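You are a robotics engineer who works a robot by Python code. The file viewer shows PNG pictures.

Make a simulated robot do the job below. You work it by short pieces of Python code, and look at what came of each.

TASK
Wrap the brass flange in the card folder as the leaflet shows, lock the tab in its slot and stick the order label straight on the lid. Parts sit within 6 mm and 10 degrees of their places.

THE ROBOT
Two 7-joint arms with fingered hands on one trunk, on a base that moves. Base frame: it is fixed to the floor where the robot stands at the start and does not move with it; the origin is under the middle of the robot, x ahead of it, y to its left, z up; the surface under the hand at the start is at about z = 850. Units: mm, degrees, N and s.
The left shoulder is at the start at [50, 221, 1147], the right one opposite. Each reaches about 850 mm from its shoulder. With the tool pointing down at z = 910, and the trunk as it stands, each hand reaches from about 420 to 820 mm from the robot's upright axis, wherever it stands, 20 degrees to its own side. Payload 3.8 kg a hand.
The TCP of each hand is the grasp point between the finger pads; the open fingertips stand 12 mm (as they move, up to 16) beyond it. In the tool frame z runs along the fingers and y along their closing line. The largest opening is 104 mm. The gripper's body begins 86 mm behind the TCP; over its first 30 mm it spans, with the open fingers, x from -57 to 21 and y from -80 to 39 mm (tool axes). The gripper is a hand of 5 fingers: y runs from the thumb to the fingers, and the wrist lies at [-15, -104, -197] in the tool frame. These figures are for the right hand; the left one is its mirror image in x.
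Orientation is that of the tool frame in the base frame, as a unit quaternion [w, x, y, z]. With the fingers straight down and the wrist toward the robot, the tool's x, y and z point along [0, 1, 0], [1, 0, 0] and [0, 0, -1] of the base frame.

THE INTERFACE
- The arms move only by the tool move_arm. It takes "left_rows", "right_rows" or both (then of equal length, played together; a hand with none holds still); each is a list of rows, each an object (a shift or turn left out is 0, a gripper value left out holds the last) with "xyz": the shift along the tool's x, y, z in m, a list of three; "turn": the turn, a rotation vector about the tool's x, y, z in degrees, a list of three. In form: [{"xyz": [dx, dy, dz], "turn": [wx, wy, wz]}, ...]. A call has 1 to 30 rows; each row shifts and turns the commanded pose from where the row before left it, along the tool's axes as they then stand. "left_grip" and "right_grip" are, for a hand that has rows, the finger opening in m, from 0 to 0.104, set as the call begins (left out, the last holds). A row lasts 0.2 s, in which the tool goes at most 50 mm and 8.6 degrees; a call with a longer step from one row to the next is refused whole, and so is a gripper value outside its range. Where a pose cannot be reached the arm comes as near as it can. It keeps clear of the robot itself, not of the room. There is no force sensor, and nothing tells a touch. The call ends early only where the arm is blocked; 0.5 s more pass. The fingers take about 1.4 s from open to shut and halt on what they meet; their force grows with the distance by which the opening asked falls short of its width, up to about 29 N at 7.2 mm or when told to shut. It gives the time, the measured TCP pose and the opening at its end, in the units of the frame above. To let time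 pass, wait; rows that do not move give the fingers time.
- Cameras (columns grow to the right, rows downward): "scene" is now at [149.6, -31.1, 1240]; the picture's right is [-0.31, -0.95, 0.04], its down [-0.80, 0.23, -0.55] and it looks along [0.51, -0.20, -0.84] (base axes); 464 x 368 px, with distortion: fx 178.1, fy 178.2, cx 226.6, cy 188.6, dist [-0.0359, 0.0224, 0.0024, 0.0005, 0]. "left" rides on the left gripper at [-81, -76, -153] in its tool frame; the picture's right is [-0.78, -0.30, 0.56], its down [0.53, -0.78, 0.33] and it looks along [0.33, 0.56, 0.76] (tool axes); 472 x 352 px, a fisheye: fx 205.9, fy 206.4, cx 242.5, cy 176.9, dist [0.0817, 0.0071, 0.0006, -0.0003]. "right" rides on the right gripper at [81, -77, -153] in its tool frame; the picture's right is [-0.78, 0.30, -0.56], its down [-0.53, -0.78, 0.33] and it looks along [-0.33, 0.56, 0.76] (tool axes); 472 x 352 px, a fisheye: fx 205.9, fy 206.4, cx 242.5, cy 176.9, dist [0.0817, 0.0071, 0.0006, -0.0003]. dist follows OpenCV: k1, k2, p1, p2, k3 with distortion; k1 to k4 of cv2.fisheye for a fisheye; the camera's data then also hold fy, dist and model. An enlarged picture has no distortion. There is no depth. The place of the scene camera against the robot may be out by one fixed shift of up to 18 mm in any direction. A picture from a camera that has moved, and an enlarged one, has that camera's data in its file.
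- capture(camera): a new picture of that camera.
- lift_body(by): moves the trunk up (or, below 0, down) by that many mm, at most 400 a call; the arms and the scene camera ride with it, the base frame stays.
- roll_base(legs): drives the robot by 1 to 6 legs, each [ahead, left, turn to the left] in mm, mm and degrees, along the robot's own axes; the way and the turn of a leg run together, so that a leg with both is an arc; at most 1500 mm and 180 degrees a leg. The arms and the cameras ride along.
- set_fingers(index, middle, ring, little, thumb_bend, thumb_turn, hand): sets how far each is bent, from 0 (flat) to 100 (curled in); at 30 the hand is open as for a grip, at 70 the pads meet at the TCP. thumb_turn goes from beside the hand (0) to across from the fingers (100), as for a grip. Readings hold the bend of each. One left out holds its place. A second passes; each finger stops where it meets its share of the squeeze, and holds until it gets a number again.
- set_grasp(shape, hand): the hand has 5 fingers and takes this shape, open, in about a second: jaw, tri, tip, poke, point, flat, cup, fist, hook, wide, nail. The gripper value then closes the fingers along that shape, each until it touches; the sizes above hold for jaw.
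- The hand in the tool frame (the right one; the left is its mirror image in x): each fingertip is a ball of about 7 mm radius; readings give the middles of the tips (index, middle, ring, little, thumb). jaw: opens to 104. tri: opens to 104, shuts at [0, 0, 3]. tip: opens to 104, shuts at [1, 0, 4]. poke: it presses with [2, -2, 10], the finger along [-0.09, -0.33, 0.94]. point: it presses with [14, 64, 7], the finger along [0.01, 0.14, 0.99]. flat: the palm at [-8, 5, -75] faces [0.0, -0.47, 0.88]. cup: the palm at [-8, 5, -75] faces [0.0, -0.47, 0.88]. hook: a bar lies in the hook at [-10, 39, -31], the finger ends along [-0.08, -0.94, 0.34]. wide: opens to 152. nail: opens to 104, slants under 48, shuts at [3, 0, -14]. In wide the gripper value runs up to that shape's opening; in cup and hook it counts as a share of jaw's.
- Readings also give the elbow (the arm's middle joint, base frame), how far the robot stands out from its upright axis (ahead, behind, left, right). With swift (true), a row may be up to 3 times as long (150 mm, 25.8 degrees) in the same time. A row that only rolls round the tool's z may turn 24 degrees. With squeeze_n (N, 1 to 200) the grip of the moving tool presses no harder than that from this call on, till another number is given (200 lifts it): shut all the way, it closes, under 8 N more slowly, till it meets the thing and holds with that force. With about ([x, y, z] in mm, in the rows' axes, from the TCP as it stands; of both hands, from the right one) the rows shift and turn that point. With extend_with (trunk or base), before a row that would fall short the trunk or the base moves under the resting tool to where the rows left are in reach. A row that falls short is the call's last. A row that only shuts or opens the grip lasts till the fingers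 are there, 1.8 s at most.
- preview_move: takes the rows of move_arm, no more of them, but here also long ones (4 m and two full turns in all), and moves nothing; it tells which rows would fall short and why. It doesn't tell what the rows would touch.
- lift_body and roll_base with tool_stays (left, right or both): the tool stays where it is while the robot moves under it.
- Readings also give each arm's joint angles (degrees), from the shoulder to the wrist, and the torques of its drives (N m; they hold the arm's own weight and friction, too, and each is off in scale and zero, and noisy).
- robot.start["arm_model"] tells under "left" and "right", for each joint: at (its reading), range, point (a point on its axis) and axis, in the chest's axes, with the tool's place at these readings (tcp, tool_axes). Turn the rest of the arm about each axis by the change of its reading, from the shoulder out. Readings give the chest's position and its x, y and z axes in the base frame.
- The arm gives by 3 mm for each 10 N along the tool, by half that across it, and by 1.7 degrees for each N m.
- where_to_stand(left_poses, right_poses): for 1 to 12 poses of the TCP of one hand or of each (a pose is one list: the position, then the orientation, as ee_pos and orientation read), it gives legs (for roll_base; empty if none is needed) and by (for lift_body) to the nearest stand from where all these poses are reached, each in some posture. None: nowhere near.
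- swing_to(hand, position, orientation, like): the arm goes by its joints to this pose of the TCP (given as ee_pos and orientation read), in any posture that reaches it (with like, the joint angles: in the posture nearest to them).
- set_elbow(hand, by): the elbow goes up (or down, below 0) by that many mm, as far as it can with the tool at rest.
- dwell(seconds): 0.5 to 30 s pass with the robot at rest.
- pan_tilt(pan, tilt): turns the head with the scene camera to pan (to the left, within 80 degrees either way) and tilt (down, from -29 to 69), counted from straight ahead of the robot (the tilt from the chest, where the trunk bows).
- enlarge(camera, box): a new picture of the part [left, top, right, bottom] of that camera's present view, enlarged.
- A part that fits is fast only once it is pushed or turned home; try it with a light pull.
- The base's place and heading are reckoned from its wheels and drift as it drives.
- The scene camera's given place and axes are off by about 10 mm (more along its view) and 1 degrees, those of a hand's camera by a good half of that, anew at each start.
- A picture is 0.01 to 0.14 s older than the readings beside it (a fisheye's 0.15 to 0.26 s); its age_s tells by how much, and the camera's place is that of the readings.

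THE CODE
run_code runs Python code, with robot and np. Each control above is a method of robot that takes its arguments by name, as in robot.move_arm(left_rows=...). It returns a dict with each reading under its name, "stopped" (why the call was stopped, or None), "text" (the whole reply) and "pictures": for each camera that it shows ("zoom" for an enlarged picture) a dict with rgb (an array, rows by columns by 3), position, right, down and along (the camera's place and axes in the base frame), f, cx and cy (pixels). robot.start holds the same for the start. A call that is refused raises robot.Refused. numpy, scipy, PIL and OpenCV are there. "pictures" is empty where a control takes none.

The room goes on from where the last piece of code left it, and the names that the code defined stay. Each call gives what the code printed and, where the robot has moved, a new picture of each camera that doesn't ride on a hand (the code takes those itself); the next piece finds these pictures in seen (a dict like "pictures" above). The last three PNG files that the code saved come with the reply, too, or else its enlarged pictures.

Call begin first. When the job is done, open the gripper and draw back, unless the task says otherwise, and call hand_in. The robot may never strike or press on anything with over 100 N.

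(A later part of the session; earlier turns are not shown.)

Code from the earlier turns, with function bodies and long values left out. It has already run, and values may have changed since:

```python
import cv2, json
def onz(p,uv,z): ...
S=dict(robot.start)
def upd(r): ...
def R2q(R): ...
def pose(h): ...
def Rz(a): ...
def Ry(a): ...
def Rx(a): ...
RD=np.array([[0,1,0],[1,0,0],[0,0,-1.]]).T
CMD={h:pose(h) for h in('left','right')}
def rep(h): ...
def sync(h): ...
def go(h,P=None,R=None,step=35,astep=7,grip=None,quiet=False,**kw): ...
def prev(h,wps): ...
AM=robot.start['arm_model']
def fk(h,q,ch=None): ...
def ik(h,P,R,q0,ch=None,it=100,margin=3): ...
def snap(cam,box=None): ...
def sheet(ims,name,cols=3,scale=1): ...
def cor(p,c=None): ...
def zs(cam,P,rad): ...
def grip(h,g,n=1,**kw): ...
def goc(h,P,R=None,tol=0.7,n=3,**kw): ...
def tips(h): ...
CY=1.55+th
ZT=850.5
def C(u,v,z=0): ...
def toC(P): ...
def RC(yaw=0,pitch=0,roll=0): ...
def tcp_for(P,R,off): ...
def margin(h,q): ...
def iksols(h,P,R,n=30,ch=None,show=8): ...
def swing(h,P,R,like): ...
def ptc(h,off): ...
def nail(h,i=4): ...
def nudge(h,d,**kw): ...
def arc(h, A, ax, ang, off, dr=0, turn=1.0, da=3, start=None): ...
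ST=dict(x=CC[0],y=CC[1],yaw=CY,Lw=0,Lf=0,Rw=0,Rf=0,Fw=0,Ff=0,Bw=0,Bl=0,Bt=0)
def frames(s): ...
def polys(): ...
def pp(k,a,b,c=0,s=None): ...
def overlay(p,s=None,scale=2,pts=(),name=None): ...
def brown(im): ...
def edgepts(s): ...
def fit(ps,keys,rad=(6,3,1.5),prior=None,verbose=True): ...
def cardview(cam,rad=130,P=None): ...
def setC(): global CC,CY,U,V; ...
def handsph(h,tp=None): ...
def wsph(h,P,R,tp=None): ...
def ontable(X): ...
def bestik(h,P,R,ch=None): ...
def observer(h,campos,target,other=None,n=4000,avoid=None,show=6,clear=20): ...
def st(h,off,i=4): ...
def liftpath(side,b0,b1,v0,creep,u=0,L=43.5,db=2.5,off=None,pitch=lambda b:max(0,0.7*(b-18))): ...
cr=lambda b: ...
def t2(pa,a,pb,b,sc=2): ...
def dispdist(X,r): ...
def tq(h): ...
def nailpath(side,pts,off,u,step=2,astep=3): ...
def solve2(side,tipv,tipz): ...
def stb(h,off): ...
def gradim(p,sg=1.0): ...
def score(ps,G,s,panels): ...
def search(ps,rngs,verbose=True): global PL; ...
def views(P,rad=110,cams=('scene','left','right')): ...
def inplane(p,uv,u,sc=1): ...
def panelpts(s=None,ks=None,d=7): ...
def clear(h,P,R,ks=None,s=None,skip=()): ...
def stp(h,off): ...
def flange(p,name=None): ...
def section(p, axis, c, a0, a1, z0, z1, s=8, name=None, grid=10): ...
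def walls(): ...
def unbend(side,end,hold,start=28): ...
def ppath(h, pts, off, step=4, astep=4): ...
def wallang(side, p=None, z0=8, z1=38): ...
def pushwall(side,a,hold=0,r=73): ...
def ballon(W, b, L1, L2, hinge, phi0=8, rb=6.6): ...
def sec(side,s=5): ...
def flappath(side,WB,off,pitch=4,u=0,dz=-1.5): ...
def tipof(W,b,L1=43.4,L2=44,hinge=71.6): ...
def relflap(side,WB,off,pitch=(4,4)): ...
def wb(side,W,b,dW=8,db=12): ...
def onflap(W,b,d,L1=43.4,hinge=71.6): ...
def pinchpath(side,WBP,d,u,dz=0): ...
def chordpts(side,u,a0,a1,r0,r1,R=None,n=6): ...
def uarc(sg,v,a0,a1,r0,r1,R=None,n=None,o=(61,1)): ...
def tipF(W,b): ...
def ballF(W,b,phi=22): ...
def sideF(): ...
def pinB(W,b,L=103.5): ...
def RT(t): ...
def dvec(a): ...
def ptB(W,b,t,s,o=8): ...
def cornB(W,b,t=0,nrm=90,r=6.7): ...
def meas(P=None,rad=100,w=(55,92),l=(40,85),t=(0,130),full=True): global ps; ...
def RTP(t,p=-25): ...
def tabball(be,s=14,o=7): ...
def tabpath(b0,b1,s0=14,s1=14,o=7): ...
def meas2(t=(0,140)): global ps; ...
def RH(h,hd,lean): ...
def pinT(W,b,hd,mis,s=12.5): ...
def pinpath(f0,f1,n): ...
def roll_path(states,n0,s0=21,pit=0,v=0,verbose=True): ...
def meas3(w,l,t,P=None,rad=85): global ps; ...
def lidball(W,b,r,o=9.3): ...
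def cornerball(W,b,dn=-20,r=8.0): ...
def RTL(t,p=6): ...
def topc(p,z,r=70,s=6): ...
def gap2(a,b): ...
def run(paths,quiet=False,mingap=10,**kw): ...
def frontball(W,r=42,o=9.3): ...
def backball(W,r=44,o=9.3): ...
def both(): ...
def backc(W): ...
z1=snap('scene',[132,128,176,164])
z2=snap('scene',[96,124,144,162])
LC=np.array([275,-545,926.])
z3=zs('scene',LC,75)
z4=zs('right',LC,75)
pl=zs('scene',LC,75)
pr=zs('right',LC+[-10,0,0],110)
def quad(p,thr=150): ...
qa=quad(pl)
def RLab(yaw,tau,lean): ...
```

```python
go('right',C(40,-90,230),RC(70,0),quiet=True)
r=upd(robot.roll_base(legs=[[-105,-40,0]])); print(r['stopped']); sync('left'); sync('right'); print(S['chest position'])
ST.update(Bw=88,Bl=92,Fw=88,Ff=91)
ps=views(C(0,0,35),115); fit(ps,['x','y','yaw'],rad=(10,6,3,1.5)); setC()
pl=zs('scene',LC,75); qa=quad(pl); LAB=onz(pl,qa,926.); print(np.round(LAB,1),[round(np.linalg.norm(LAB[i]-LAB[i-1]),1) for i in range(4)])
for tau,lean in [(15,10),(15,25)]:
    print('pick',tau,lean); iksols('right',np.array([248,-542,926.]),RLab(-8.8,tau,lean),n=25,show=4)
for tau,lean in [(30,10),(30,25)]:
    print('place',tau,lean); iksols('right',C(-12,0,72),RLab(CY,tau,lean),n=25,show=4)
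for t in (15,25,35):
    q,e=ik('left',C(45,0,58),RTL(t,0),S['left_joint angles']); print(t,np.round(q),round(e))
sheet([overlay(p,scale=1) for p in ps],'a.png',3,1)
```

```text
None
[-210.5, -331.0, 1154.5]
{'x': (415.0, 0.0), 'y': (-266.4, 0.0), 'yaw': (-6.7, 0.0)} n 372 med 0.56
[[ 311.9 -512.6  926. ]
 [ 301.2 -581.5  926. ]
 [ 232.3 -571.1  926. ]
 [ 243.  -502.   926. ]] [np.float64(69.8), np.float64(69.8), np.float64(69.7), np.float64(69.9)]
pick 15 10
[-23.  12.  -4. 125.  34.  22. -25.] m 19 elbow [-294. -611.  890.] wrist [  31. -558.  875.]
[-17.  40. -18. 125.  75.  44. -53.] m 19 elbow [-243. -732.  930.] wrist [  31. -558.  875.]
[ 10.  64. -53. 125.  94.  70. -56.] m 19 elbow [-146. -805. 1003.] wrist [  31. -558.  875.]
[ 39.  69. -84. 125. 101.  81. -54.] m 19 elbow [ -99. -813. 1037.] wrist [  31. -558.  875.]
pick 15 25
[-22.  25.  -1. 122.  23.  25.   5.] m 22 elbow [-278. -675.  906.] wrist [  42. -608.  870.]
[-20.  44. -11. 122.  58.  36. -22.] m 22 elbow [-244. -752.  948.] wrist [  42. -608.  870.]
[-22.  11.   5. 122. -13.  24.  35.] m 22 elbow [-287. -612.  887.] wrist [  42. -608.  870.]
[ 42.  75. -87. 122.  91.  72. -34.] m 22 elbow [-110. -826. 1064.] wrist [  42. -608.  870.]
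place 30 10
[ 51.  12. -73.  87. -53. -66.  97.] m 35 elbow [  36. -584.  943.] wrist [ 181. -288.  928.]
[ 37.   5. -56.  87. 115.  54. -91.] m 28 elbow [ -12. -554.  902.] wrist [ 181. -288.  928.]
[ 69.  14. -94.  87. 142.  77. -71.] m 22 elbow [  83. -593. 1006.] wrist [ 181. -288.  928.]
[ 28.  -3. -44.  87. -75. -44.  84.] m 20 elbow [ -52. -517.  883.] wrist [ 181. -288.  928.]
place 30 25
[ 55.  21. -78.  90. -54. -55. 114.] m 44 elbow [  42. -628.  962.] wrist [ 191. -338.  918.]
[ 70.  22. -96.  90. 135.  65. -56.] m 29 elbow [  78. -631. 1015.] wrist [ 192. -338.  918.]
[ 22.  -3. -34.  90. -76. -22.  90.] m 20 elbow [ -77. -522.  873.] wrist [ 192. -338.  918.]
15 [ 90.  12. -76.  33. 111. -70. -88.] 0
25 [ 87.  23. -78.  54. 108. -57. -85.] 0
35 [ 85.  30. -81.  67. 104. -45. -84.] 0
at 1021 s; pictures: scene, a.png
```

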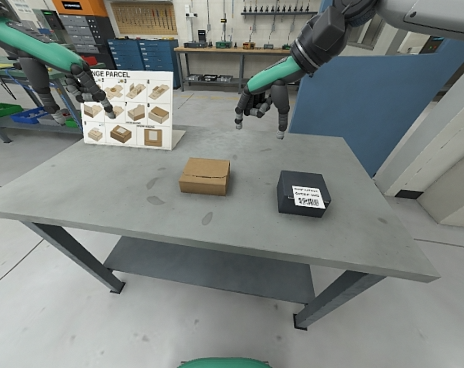

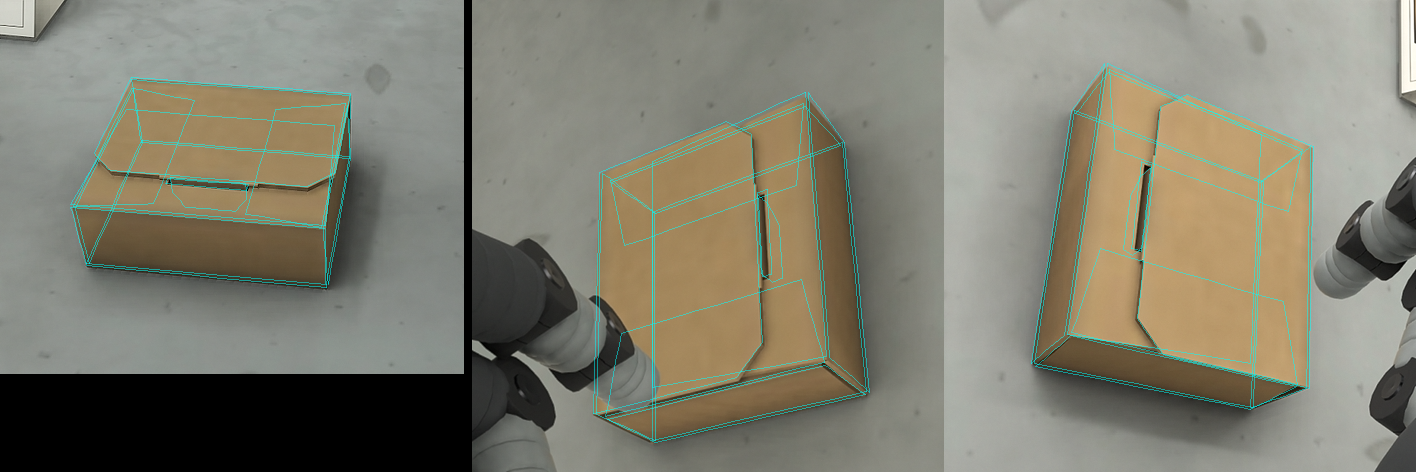

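```python
upd(robot.set_grasp(shape='tri',hand='right')); grip('right',30,n=6); print(S['right_fingertips'],S['right_finger_gap'])
LY=np.degrees(np.arctan2(*(LAB[0]+LAB[1]-LAB[2]-LAB[3])[[1,0]])); LF=np.array([np.cos(np.radians(LY)),np.sin(np.radians(LY)),0]); LN=(LAB[2]+LAB[3])/2; print(LY,LN)
LEAN=15; Rp=RLab(LY,12,LEAN); OT=np.array([-1,0,3.])
Ppick=tcp_for(LN+11*LF,Rp,OT)
go('right',np.array([300,-480,1090.]),quiet=True)
swing('right',Ppick-30*LF+[0,0,110],RLab(LY,20,LEAN),[45,75,-88,125,95,75,-45])
print(S['right_elbow'], prev('right',[(Ppick-45*LF+[0,0,40],Rp),(Ppick-45*LF,Rp),(Ppick,Rp)]).split('\n')[0], clear('right',Ppick,Rp))
```

```text
[[8.4, 22.4, 4.2], [-8.9, 21.9, 4.0], [-24.8, -7.5, -55.4], [-36.4, -7.6, -62.0], [-0.7, -24.0, 3.2]] 28.4
-8.67851474045814 [ 237.7 -536.5  926. ]
ik [ 36.  89. -69. 141. 116.  72. -58.] 77.1
Traceback (most recent call last):
  File "code185", line 6, in <module>
    swing('right',Ppick-30*LF+[0,0,110],RLab(LY,20,LEAN),[45,75,-88,125,95,75,-45])
    ~~~~~^^^^^^^^^^^^^^^^^^^^^^^^^^^^^^^^^^^^^^^^^^^^^^^^^^^^^^^^^^^^^^^^^^^^^^^^^^
  File "code31", line 4, in swing
    r=upd(robot.swing_to(hand=h,position=[float(v) for v in P],orientation=R2q(R),like=[float(v) for v in q]))
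          ~~~~~~~~~~~~~~^^^^^^^^^^^^^^^^^^^^^^^^^^^^^^^^^^^^^^^^^^^^^^^^^^^^^^^^^^^^^^^^^^^^^^^^^^^^^^^^^^^^^
Refused: it found no way there; nothing moved
at 1026 s; pictures: scene
```

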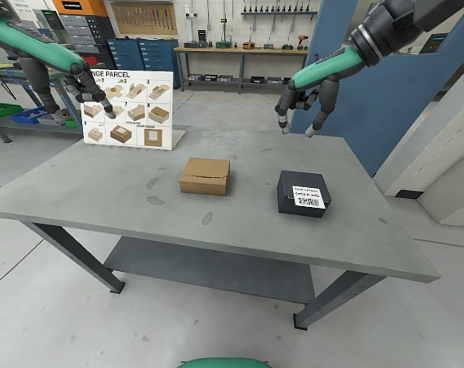

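```python
Pw=np.array([345,-590,1085.]); Rw=RLab(LY,15,LEAN)
q,e=ik('right',Pw,Rw,[55,70,-90,120,110,70,-45]); print(np.round(q),e)
rep('right')
swing('right',Pw,Rw,q)
print(S['right_elbow'], prev('right',[(Ppick+10*LF+[0,0,95],Rp),(Ppick-30*LF+[0,0,35],Rp),(Ppick-32*LF,Rp),(Ppick,Rp)]).split('\n')[0], clear('right',Ppick,Rp))
```

```text
[ 64.  82. -76. 127. 124.  55. -50.] 0.05051335323949769
right pos [ 301.1 -480.3 1091.7] err [ 1.1 -0.3  1.7] [-0.1 -0.2 -0. ] gap 28.3 q [108.4  55.4 -80.7  97.3 109.6 -70.9 -20.2] t 1025.6
ik [ 61.  81. -73. 127. 123.  55. -50.] 0.1
Traceback (most recent call last):
  File "code186", line 4, in <module>
    swing('right',Pw,Rw,q)
    ~~~~~^^^^^^^^^^^^^^^^^
  File "code31", line 4, in swing
    r=upd(robot.swing_to(hand=h,position=[float(v) for v in P],orientation=R2q(R),like=[float(v) for v in q]))
          ~~~~~~~~~~~~~~^^^^^^^^^^^^^^^^^^^^^^^^^^^^^^^^^^^^^^^^^^^^^^^^^^^^^^^^^^^^^^^^^^^^^^^^^^^^^^^^^^^^^
Refused: it found no way there; nothing moved
at 1026 s; pictures: scene
```

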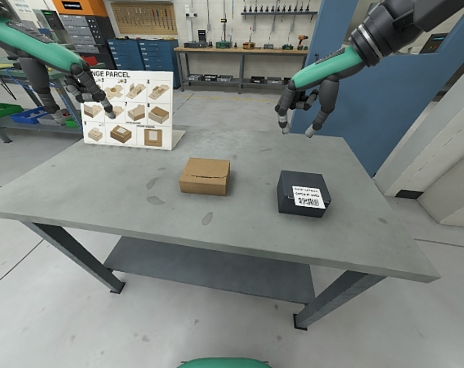

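```python
q0=np.array(S['right_joint angles']); q1=q.copy()
for f in np.linspace(0,1,9):
    qq=q0+(q1-q0)*f; p,r,pts_,_=fk('right',qq); print(round(f,2),np.round(qq),np.round(p),'z-axis',np.round(r[:,2],2),'elbow',np.round(pts_[3]),'wrist',np.round(pts_[5]),clear('right',p,r))
```

```text
0.0 [108.  55. -81.  97. 110. -71. -20.] [ 300. -480. 1092.] z-axis [ 0. -0. -1.] elbow [  15. -774. 1189.] wrist [ 261. -579. 1288.] {'card': 221, 'i': 27, 'table': 228, 'disp': 153, 'other': 341}
0.12 [103.  59. -80. 101. 111. -55. -24.] [ 318. -453. 1079.] z-axis [ 0.1  0.2 -1. ] elbow [   5. -785. 1169.] wrist [ 257. -588. 1247.] {'card': 198, 'i': 27, 'table': 211, 'disp': 136, 'other': 321}
0.25 [ 97.  62. -80. 105. 113. -39. -28.] [ 333. -437. 1075.] z-axis [ 0.3  0.3 -0.9] elbow [  -8. -795. 1153.] wrist [ 249. -595. 1208.] {'card': 191, 'i': 27, 'table': 202, 'disp': 132, 'other': 307}
0.38 [ 92.  65. -79. 108. 115. -24. -31.] [ 347. -432. 1077.] z-axis [ 0.4  0.5 -0.8] elbow [ -22. -804. 1139.] wrist [ 236. -602. 1171.] {'card': 190, 'i': 31, 'table': 200, 'disp': 126, 'other': 304}
0.5 [ 86.  68. -79. 112. 117.  -8. -35.] [ 358. -441. 1082.] z-axis [ 0.5  0.5 -0.7] elbow [ -38. -812. 1128.] wrist [ 221. -608. 1137.] {'card': 194, 'i': 31, 'table': 196, 'disp': 121, 'other': 316}
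0.62 [ 80.  72. -78. 116. 118.   8. -39.] [ 365. -462. 1087.] z-axis [ 0.7  0.5 -0.5] elbow [ -55. -819. 1120.] wrist [ 202. -614. 1106.] {'card': 206, 'i': 31, 'table': 193, 'disp': 118, 'other': 340}
0.75 [ 75.  75. -78. 120. 120.  23. -42.] [ 367. -496. 1090.] z-axis [ 0.8  0.4 -0.4] elbow [ -73. -826. 1115.] wrist [ 180. -618. 1078.] {'card': 227, 'i': 31, 'table': 182, 'disp': 115, 'other': 377}
0.88 [ 69.  78. -77. 123. 122.  39. -46.] [ 361. -540. 1089.] z-axis [ 0.9  0.3 -0.3] elbow [ -91. -831. 1113.] wrist [ 156. -621. 1053.] {'card': 256, 'i': 21, 'table': 158, 'disp': 110, 'other': 423}
1.0 [ 64.  82. -76. 127. 124.  55. -50.] [ 345. -590. 1085.] z-axis [ 1.   0.1 -0.2] elbow [-108. -836. 1115.] wrist [ 130. -624. 1032.] {'card': 283, 'i': 25, 'table': 137, 'disp': 103, 'other': 436}
at 1026 s; pictures: none, as the robot has not moved
```

```python
def swingq(h,qq):
    p,r,_,_=fk(h,qq)
    res=upd(robot.swing_to(hand=h,position=[float(v) for v in p],orientation=R2q(r),like=[float(v) for v in qq]))
    if res['stopped']: print('STOPPED',res['stopped']); sync(h)
    else: CMD[h]=(p,r)
    rep(h)
for f in (0.38,0.75,1.0):
    try: swingq('right',q0+(q1-q0)*f)
    except robot.Refused as e: print(f,e); break
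```

```text
right pos [ 348.  -432.9 1077.1] err [ 0.5 -0.6  0.1] [ 0.  -0.3 -0. ] gap 28.3 q [ 87.1  65.1 -74.  108.8 112.2 -24.5 -30.1] t 1027.3
right pos [ 366.1 -496.4 1090.3] err [-1.1 -0.5  0.4] [ 0.  -0.1  0. ] gap 28.3 q [ 74.4  75.  -77.  119.7 120.4  23.4 -42.7] t 1028.9
right pos [ 345.4 -590.4 1085.7] err [ 0.3 -0.  -0. ] [0.1 0.1 0.3] gap 28.3 q [ 65.8  81.8 -78.6 127.  123.6  54.8 -49. ] t 1030.3
at 1030 s; pictures: scene
```

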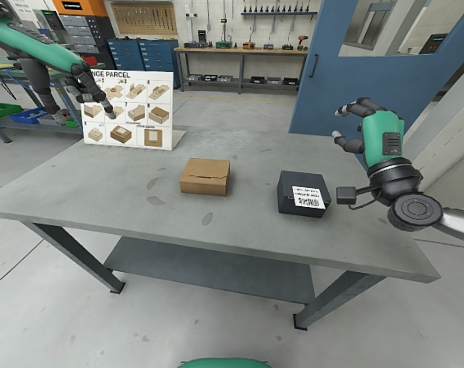

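```python
def tabledist(h,P,R):
    X,r=wsph(h,P,R); dx=np.maximum(0,(193+0.167*(X[:,1]+266)-X[:,0])*0.986); dz=np.maximum(0,X[:,2]-ZT); d=np.hypot(dx,dz)-r; return round(d.min()),int(d.argmin())
wps=[(np.array([270,-560,1050.]),Rp),(Ppick-25*LF+[0,0,65],Rp),(Ppick-34*LF+[0,0,25],Rp),(Ppick-34*LF,Rp),(Ppick,Rp)]
qq=S['right_joint angles']
for P,R in wps:
    qq,e=ik('right',P,R,qq); print(np.round(P),np.round(qq),round(e),tabledist('right',P,R),clear('right',P,R)['disp'])
print(prev('right',wps))
```

```text
[ 270. -560. 1050.] [ 53.  84. -80. 137. 111.  69. -51.] 0 (113, 24) 70
[ 221. -534.  992.] [ 39.  78. -81. 137.  99.  78. -54.] 0 (84, 21) 54
[ 212. -532.  952.] [ 29.  74. -77. 131.  93.  79. -52.] 0 (44, 21) 47
[ 212. -532.  927.] [ 22.  70. -72. 126.  89.  79. -50.] 0 (19, 21) 40
[ 246. -538.  927.] [ 21.  68. -66. 122.  91.  73. -48.] 0 (19, 21) 13
every row is in reach
right fingertips at the last pose, as now bent (base frame): [[253.0, -530.0, 948.0], [255.0, -547.0, 947.0], [193.0, -568.0, 929.0], [187.0, -581.0, 929.0], [244.0, -536.0, 904.0]]
at 1030 s; pictures: scene
```

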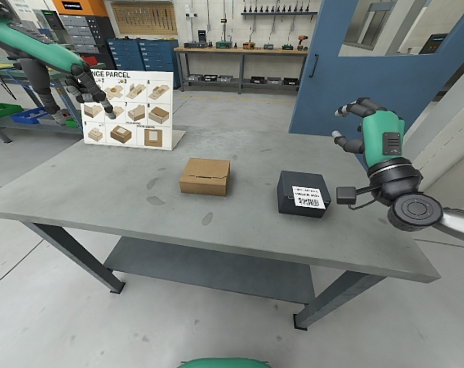

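```python
for P,R in wps[:3]: go('right',P,R,step=20,quiet=True)
goc('right',Ppick-24*LF,Rp,step=8); rep('right')
go('left',np.array([290,-330,1010.]),RC(-90,-25))
Q=LN+0*LF
ps=views(Q,55); T=tips('right')
sheet([overlay(p,scale=1.1,pts=[T[0],T[1],T[4]]+list(LAB)) for p in ps],'a.png',3,1); print(np.round(T,1))
```

```text
right at [ 221.7 -531.6  927.6] off [-0.1  2.3  0.9] cmd [ 222.  -532.4  927.1] rot [0.2 0.2 0.2]
right pos [ 221.7 -531.6  927.6] err [-0.3  0.8  0.5] [0.2 0.2 0.2] gap 28.3 q [ 42.6  70.7 -92.6 125.5  94.1  83.5 -49.3] t 1036.8
left pos [ 292.  -331.2 1005.4] err [ 2.  -1.2 -4.6] [0.  0.1 0.1] gap 82.2 q [ 91.5  38.6 -82.3  83.4 139.2 -59.3 -67.2] t 1039.3
[[ 229.8 -523.5  949.6]
 [ 231.4 -540.7  948.2]
 [ 169.2 -562.6  930.7]
 [ 164.1 -574.8  931.3]
 [ 220.  -531.1  904. ]]
at 1039 s; pictures: scene, a.png
```

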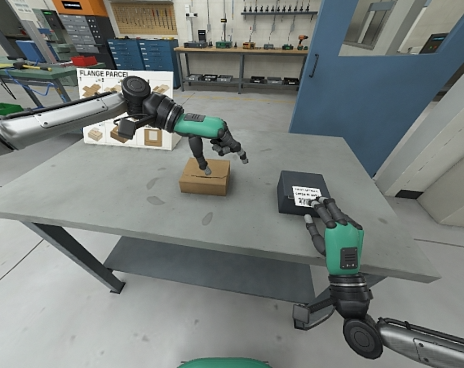

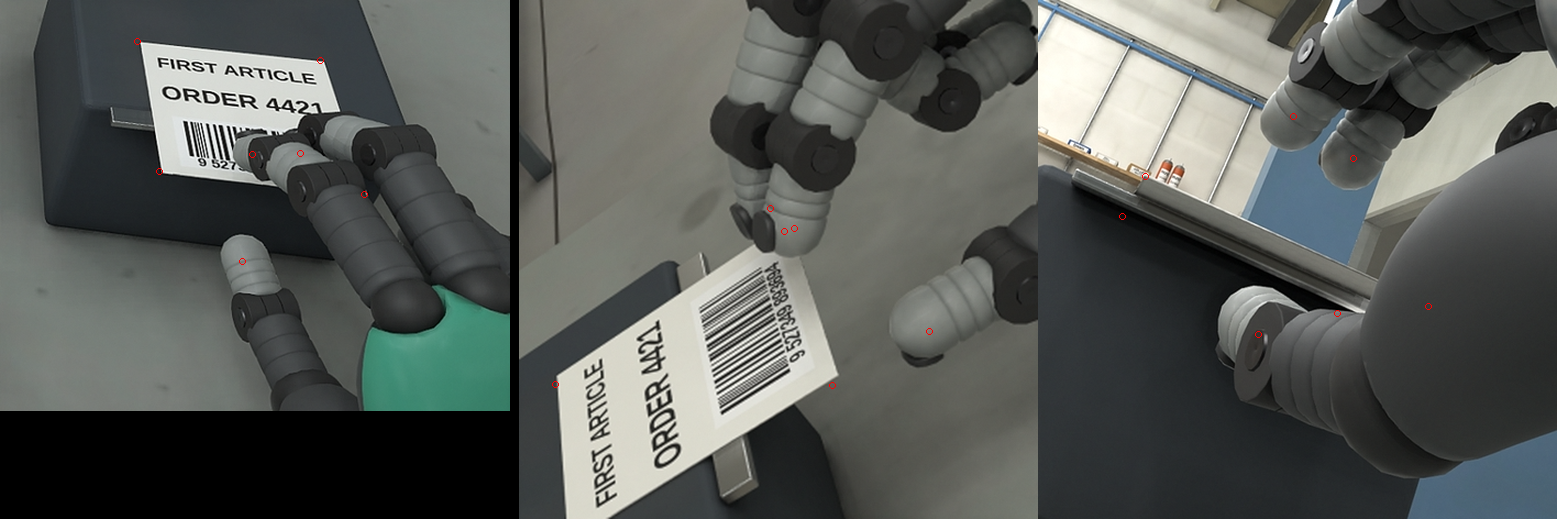

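```python
goc('right',Ppick,Rp,step=5); 
grip('right',10,n=3,squeeze_n=8); T=tips('right'); print(np.round(T[[0,1,4]],1))
ps=views(LN+10*LF,50); o1=[overlay(p,scale=1,pts=[T[0],T[1],T[4]]+list(LAB)) for p in ps]
sheet(o1,'a.png',3,1)
```

```text
right at [ 245.2 -538.1  926.5] off [-0.3 -0.6 -0.2] cmd [ 245.5 -537.5  926.7] rot [0.1 0.3 0.3]
[[ 251.  -530.2  938.4]
 [ 252.5 -547.3  937.2]
 [ 246.  -538.4  912.7]]
at 1042 s; pictures: scene, a.png
```

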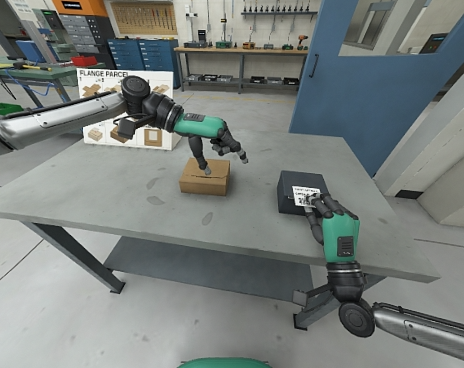

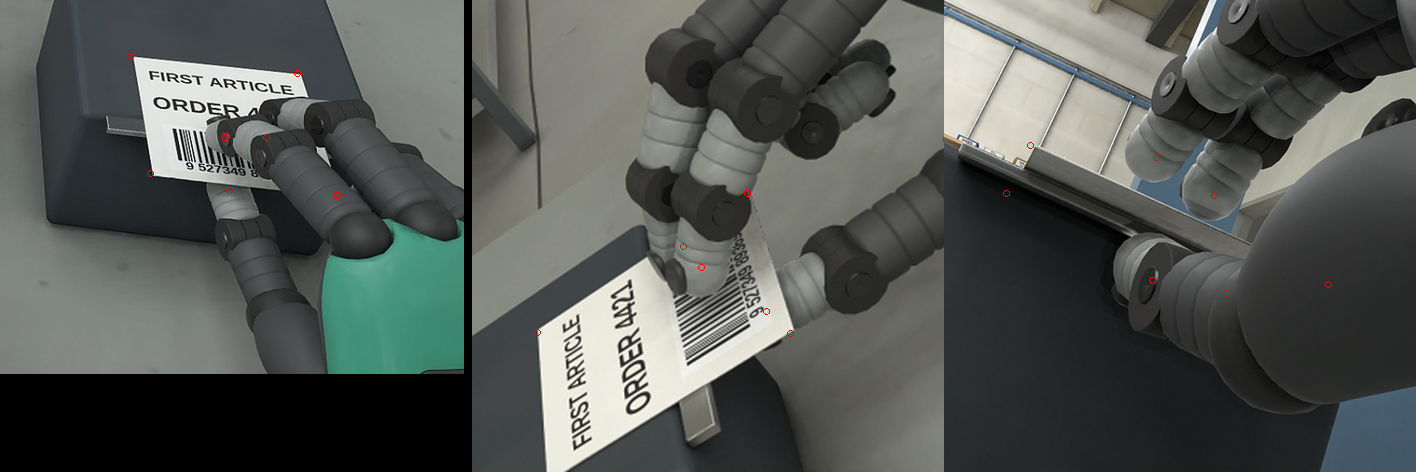

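```python
grip('right',0,n=1,squeeze_n=8); grip('right',0,n=2); print(S['right_fingertips'],S['right_finger_gap']); rep('right'); print(S['right_joint torques'])
ps=views(LN+25*LF,55); o1=[overlay(p,scale=1,pts=list(LAB)) for p in ps]
go('right',CMD['right'][0]+[0,0,5]-2*LF,step=1.5); print(S['right_joint torques'],S['right_fingertips'][0])
ps=views(LN+25*LF,55); o2=[overlay(p,scale=1,pts=list(LAB)) for p in ps]
sheet(o1+o2,'a.png',3,1)
```

```text
[[7.8, 5.4, 2.9], [-8.5, 5.3, 4.1], [-25.1, -7.5, -61.5], [-35.8, -8.2, -66.6], [0.3, -7.2, 2.6]] 0.1
right pos [ 245.6 -538.7  926.2] err [ 0.1 -1.2 -0.5] [ 0.1  0.3 -0.2] gap 0.1 q [ 44.2  69.8 -90.6 122.5  96.1  80.9 -47.5] t 1043.7
[6.79, 6.45, 5.52, 3.68, -0.83, 0.4, -0.2]
right pos [ 243.1 -537.4  931.3] err [-0.4 -0.2 -0.4] [ 0.1  0.3 -0.2] gap 0.1 q [ 44.1  70.4 -90.5 123.7  96.3  80.8 -48.1] t 1044.9
[7.35, 6.65, 5.74, 3.9, -0.82, 0.43, -0.25] [7.8, 5.4, 2.9]
at 1045 s; pictures: scene, a.png
```

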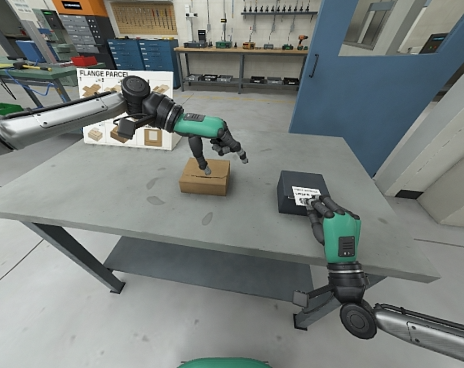

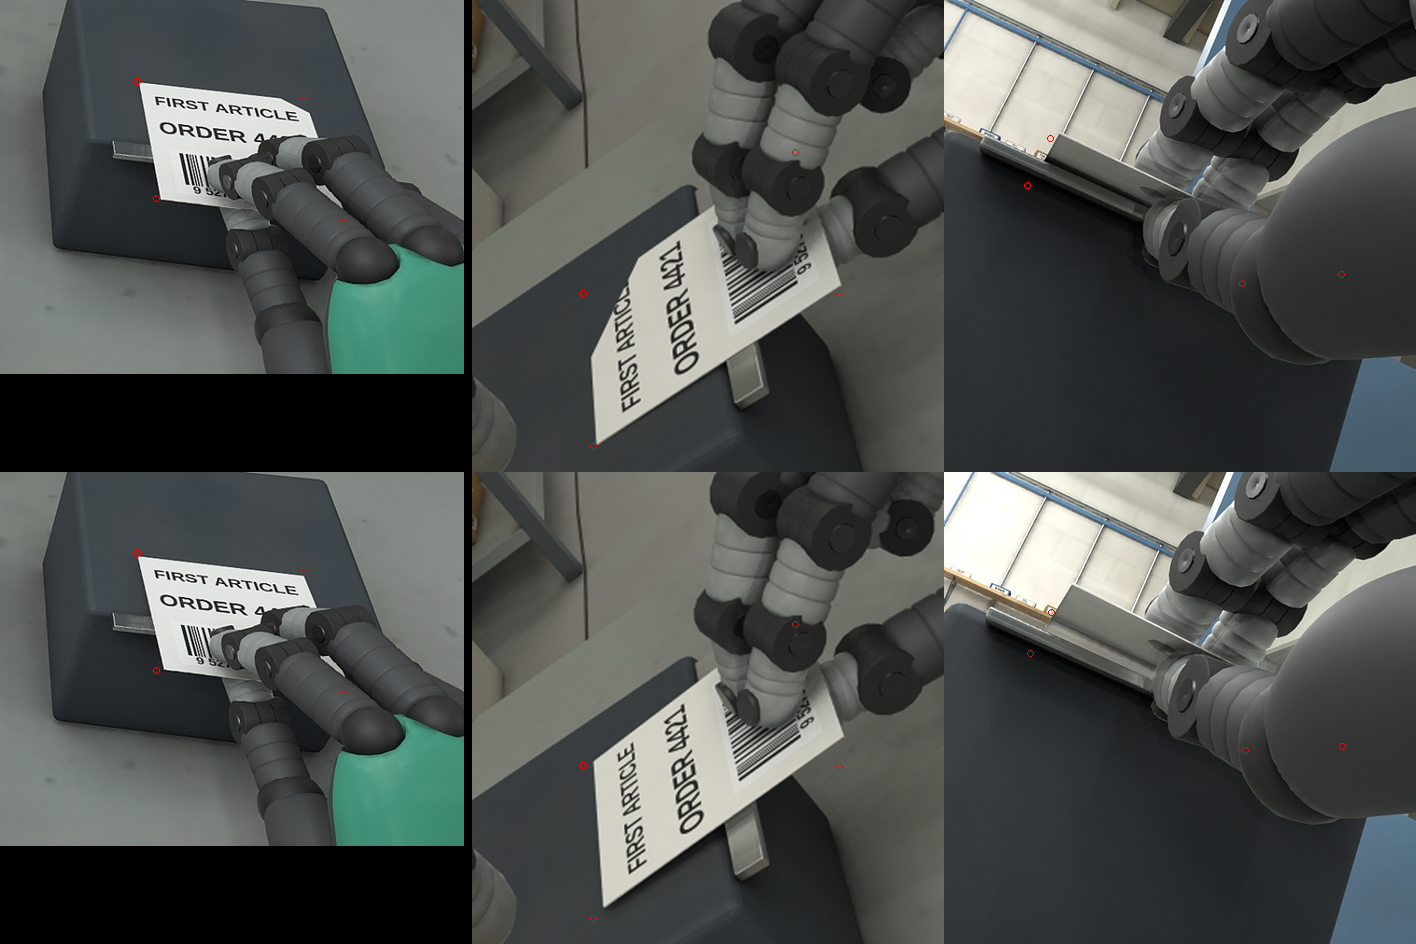

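```python
go('right',CMD['right'][0]+[0,0,15]-3*LF,step=3,quiet=True)
go('right',CMD['right'][0]+[0,0,30]+5*LF,step=6)
P,R=pose('right'); Q=P+R@np.array([0,0,28.])
ps=views(Q,60); sheet(ps,'a.png',3,1.2)
```

```text
right pos [ 245.5 -538.1  978.1] err [-0.  -0.6  1.4] [0.2 0.3 0. ] gap 0.1 q [ 46.2  75.1 -87.2 131.1 100.7  77.4 -51.4] t 1048.1
at 1048 s; pictures: scene, a.png
```

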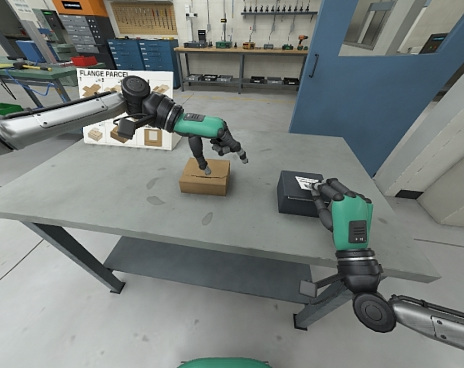

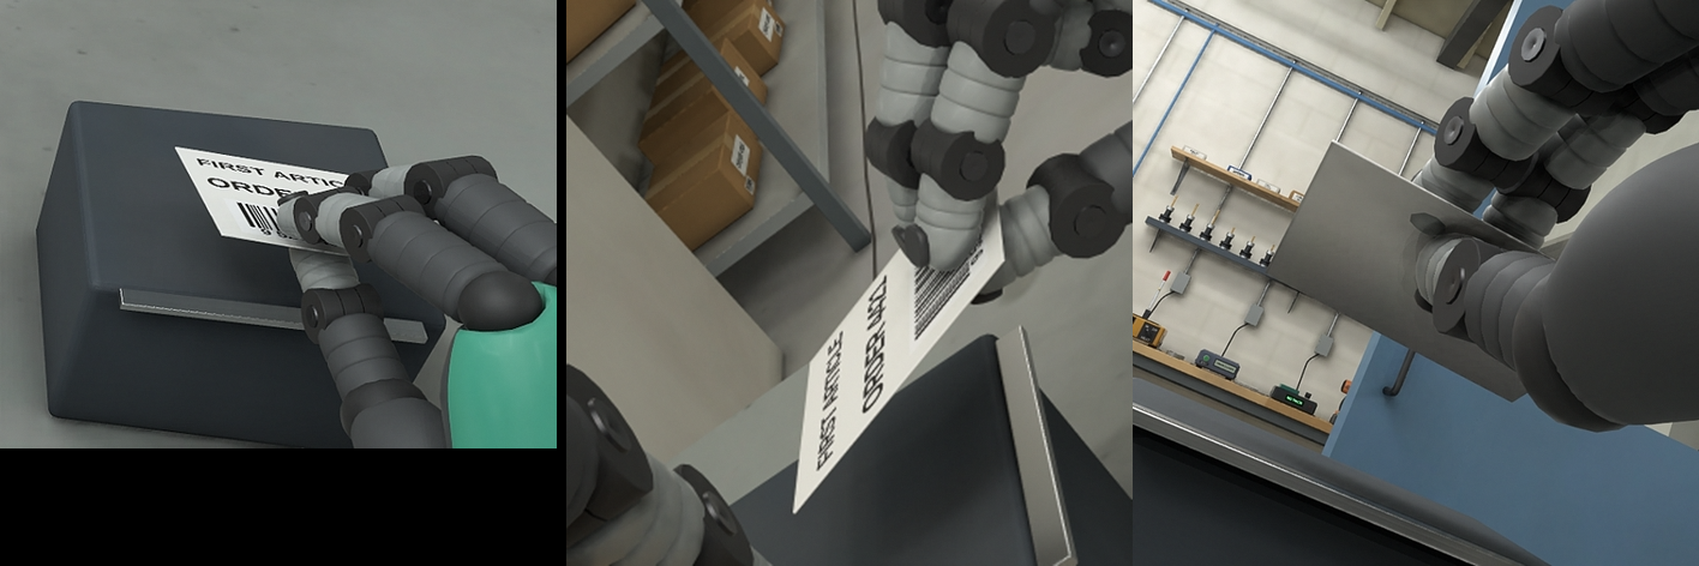

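```python
go('left',C(30,150,150),RC(-80,-10))
Rq=RLab(CY,24,LEAN)
wps=[(np.array([262,-470,1010.]),RLab(LY,16,LEAN)),(np.array([310,-350,1010.]),RLab(CY,20,LEAN)),(tcp_for(C(-10,0,120),Rq,OT),Rq),(tcp_for(C(-10,0,80),RLab(CY,28,LEAN),OT),RLab(CY,28,LEAN))]
qq=S['right_joint angles']
for P,R in wps:
    qq,e=ik('right',P,R,qq); print(np.round(P),np.round(qq),round(e),tabledist('right',P,R),clear('right',P,R))
print(prev('right',wps).split('\n')[0])
for P,R in wps[:3]: go('right',P,R,step=15,astep=4,quiet=True)
rep('right'); print(S['right_elbow'])
P,R=pose('right'); Q=P+R@np.array([0,0,28.])
ps=views(Q,60); sheet(ps,'a.png',3,1.2)
```

```text
STOPPED None ['left hand out of reach, approached as far as the arm can: row 7 (row 7: the arm is stretched; short by 13.0 mm and 1.0 degrees)']
left pos [ 429.1 -155.1 1001.2] err [-2.3  1.1 -1.5] [0. 0. 0.] gap 82.2 q [ 99.6  12.3 -84.4   6.2 133.8 -95.1 -91.4] t 1050.4
[ 262. -470. 1010.] [ 43.  64. -76. 135. 113.  73. -69.] 0 (103, 22) {'card': 183, 'i': 27, 'table': 66, 'disp': 53, 'other': 290}
[ 310. -350. 1010.] [ 42.  36. -68. 122. 120.  67. -87.] 0 (103, 24) {'card': 92, 'i': 21, 'table': 81, 'disp': 123, 'other': 164}
[ 402. -265.  972.] [ 45.  12. -63.  92. 118.  56. -85.] 0 (57, 24) {'card': 23, 'i': 21, 'table': 57, 'disp': 152, 'other': 49}
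[ 402. -265.  932.] [ 40.  10. -59.  89. 115.  52. -85.] 0 (32, 24) {'card': -3, 'i': 21, 'table': 32, 'disp': 148, 'other': 66}
every row is in reach
right pos [ 401.  -265.   970.1] err [-1.2 -0.3 -1.7] [ 0.   0.2 -0. ] gap 0.1 q [ 60.3  17.2 -80.3  92.1 129.   67.9 -76.6] t 1056.4
[62.1, -607.4, 978.5]
at 1056 s; pictures: scene, a.png
```

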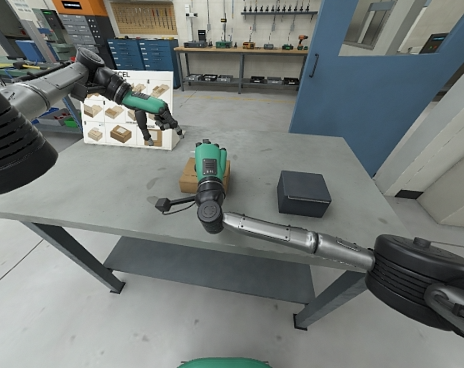

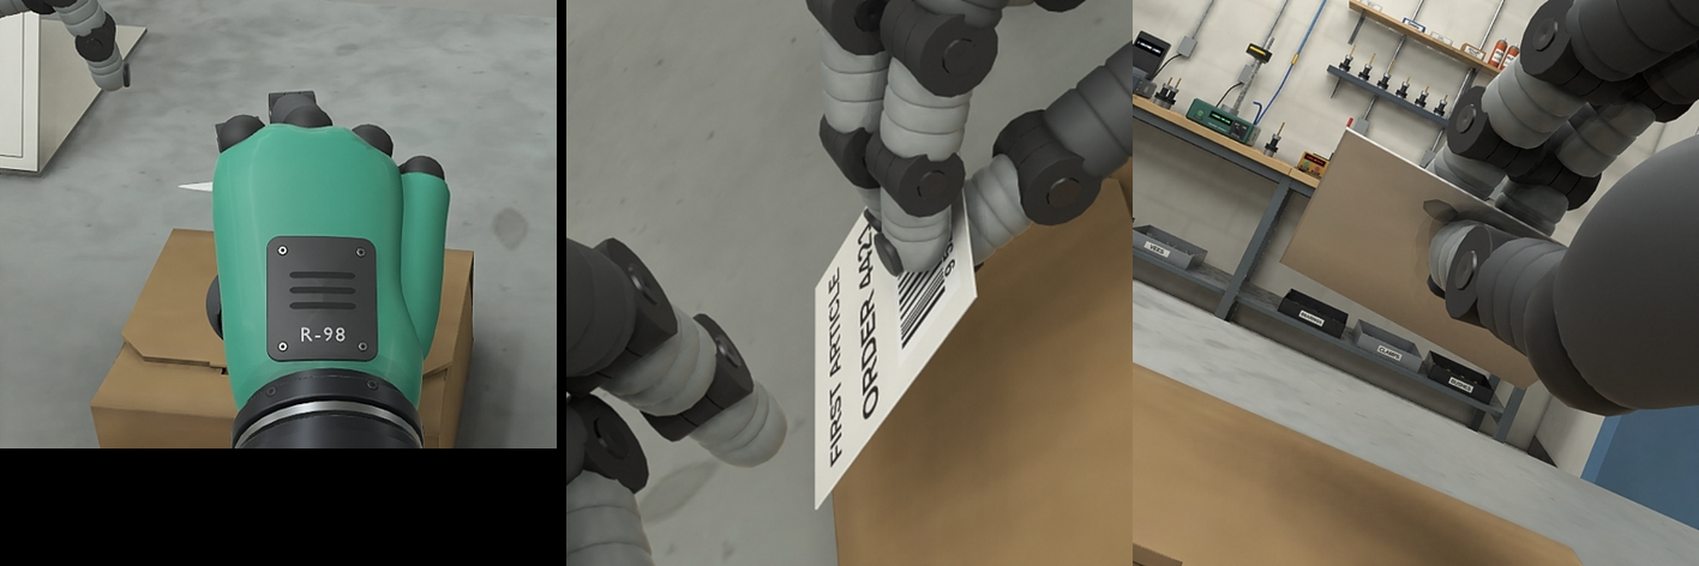

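```python
Rl=RTL(5,-40); Pl=C(15,135,85)
q,e=ik('left',Pl,Rl,S['left_joint angles']); print(np.round(q),e,clear('left',Pl,Rl))
go('left',C(10,150,150),RTL(8,-15),quiet=True); go('left',Pl,Rl)
upd(robot.dwell(seconds=0.5))
pl=zs('left',C(-25,0,95),95); pl2=zs('left',C(15,0,108),50); pr=zs('right',C(15,0,108),50)
section(pl,'v',0,-130,70,30,170,5,'b.png'); sheet([pl2,pr],'a.png',2,2)
```

```text
[  86.   18.  -49.    6.  125. -103. -109.] 53.81313444253357 {'card': 57, 'i': 27, 'table': 43, 'disp': 327, 'other': 73}
STOPPED None ['left hand out of reach, approached as far as the arm can: row 1 (row 1: the arm is stretched; short by 17.0 mm and 5.0 degrees)']
left pos [ 429.2 -151.4 1001.7] err [-1.8  2.3 -0.1] [0. 0. 0.] gap 82.2 q [ 99.5  13.  -82.9   6.8 132.9 -95.4 -92.2] t 1057.4
STOPPED None ['left hand out of reach, approached as far as the arm can: row 1 (row 1: the arm is stretched; short by 11.0 mm and 5.0 degrees)']
left pos [ 428.8 -151.2  998. ] err [-1.5  1.7 -0.1] [0. 0. 0.] gap 82.2 q [ 99.1  12.8 -82.3   5.7 133.2 -95.8 -93.6] t 1058.2
at 1059 s; pictures: scene, b.png, a.png
```

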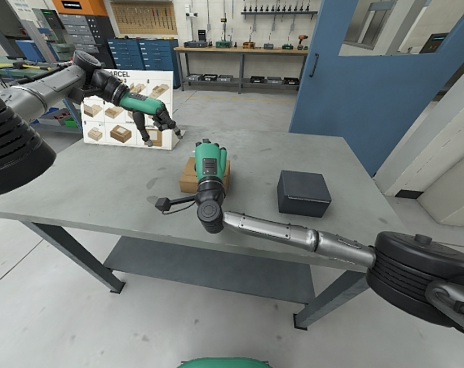

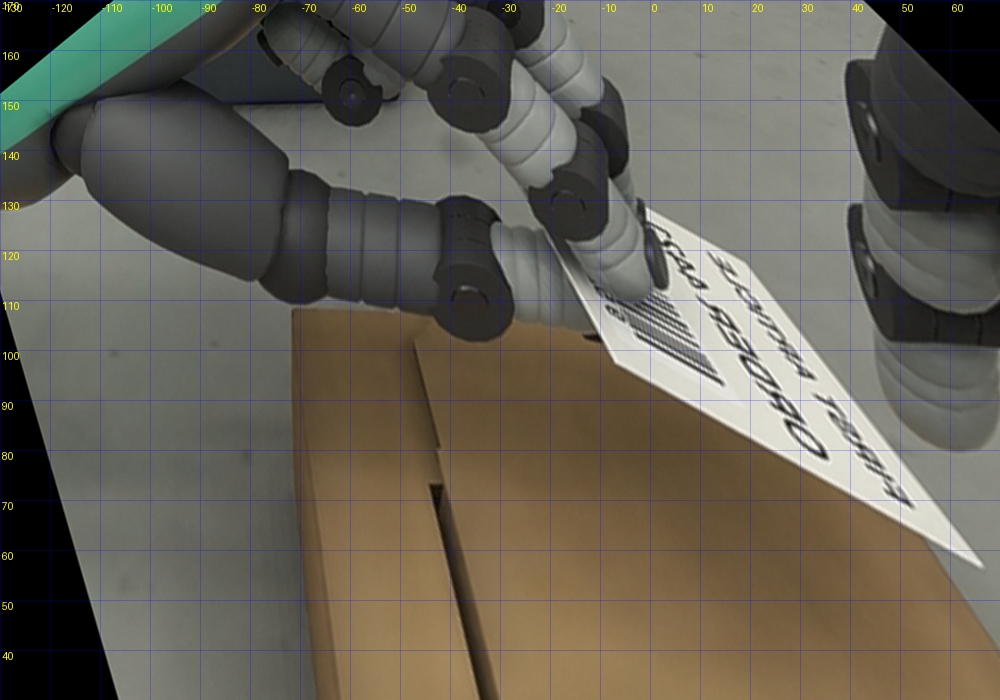

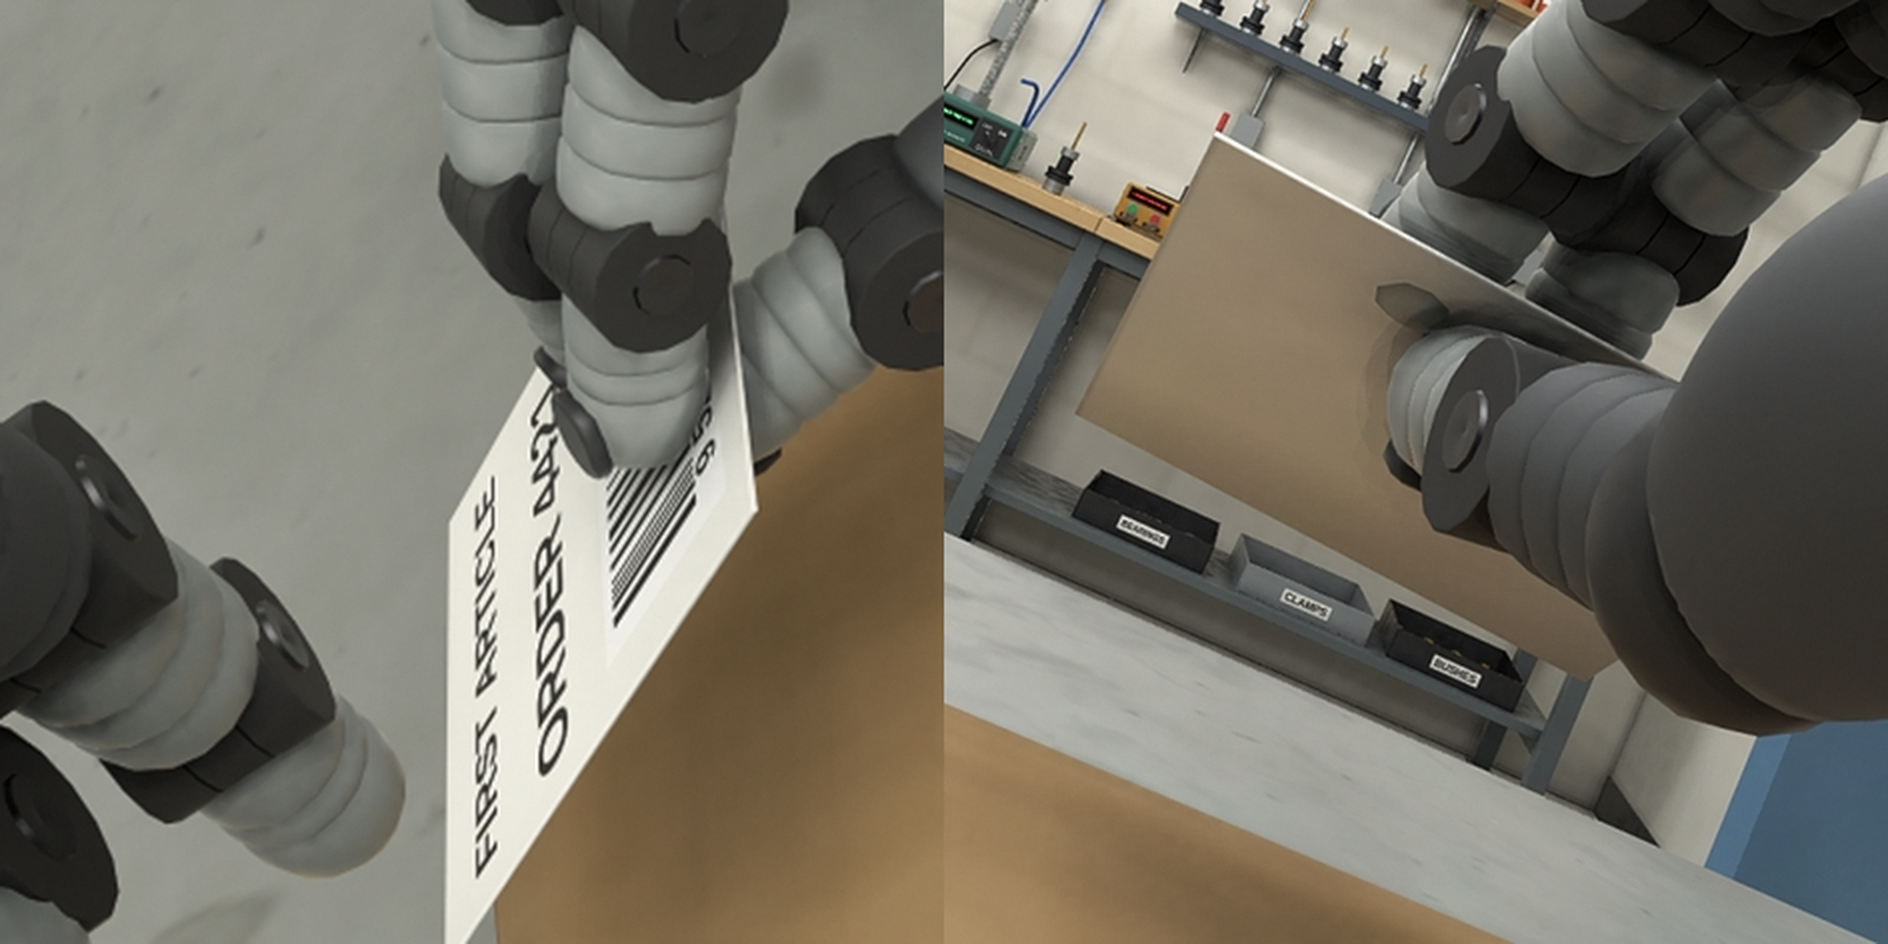

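```python
r=upd(robot.roll_base(legs=[[85,20,0]],tool_stays='both')); print(r['stopped'],S['chest position']); sync('left'); sync('right'); rep('left'); rep('right'); print(S['right_elbow'])
Rl=RTL(8,-35); Pl=C(15,150,95)
q,e=ik('left',Pl,Rl,S['left_joint angles']); print(np.round(q),round(e),clear('left',Pl,Rl))
if e<1: go('left',Pl,Rl)
upd(robot.dwell(seconds=0.5))
pw=cor(snap('left')); pl=zs('left',C(-190,20,80),110); ps=views(C(0,0,50),110)
sheet([pw['rgb'],pl['rgb']]+[overlay(p,scale=1) for p in ps],'a.png',3,1)
```

```text
None [-210.2, -331.3, 1155.0]
left pos [ 429.2 -152.1  999.4] err [ 0.2 -0.1  0.1] [0. 0. 0.] gap 82.2 q [ 99.4  10.5 -82.4   1.5 133.1 -97.2 -95.1] t 1060.1
right pos [ 400.5 -265.   969.8] err [-0.5 -0.3 -1.3] [0. 0. 0.] gap 0.1 q [ 61.3  17.5 -81.6  92.5 129.7  68.8 -76.2] t 1060.1
[62.5, -609.6, 980.3]
[  88.   18.  -50.    5.  121. -103. -111.] 46 {'card': 69, 'i': 27, 'table': 56, 'disp': 340, 'other': 85}
at 1061 s; pictures: scene, a.png
```

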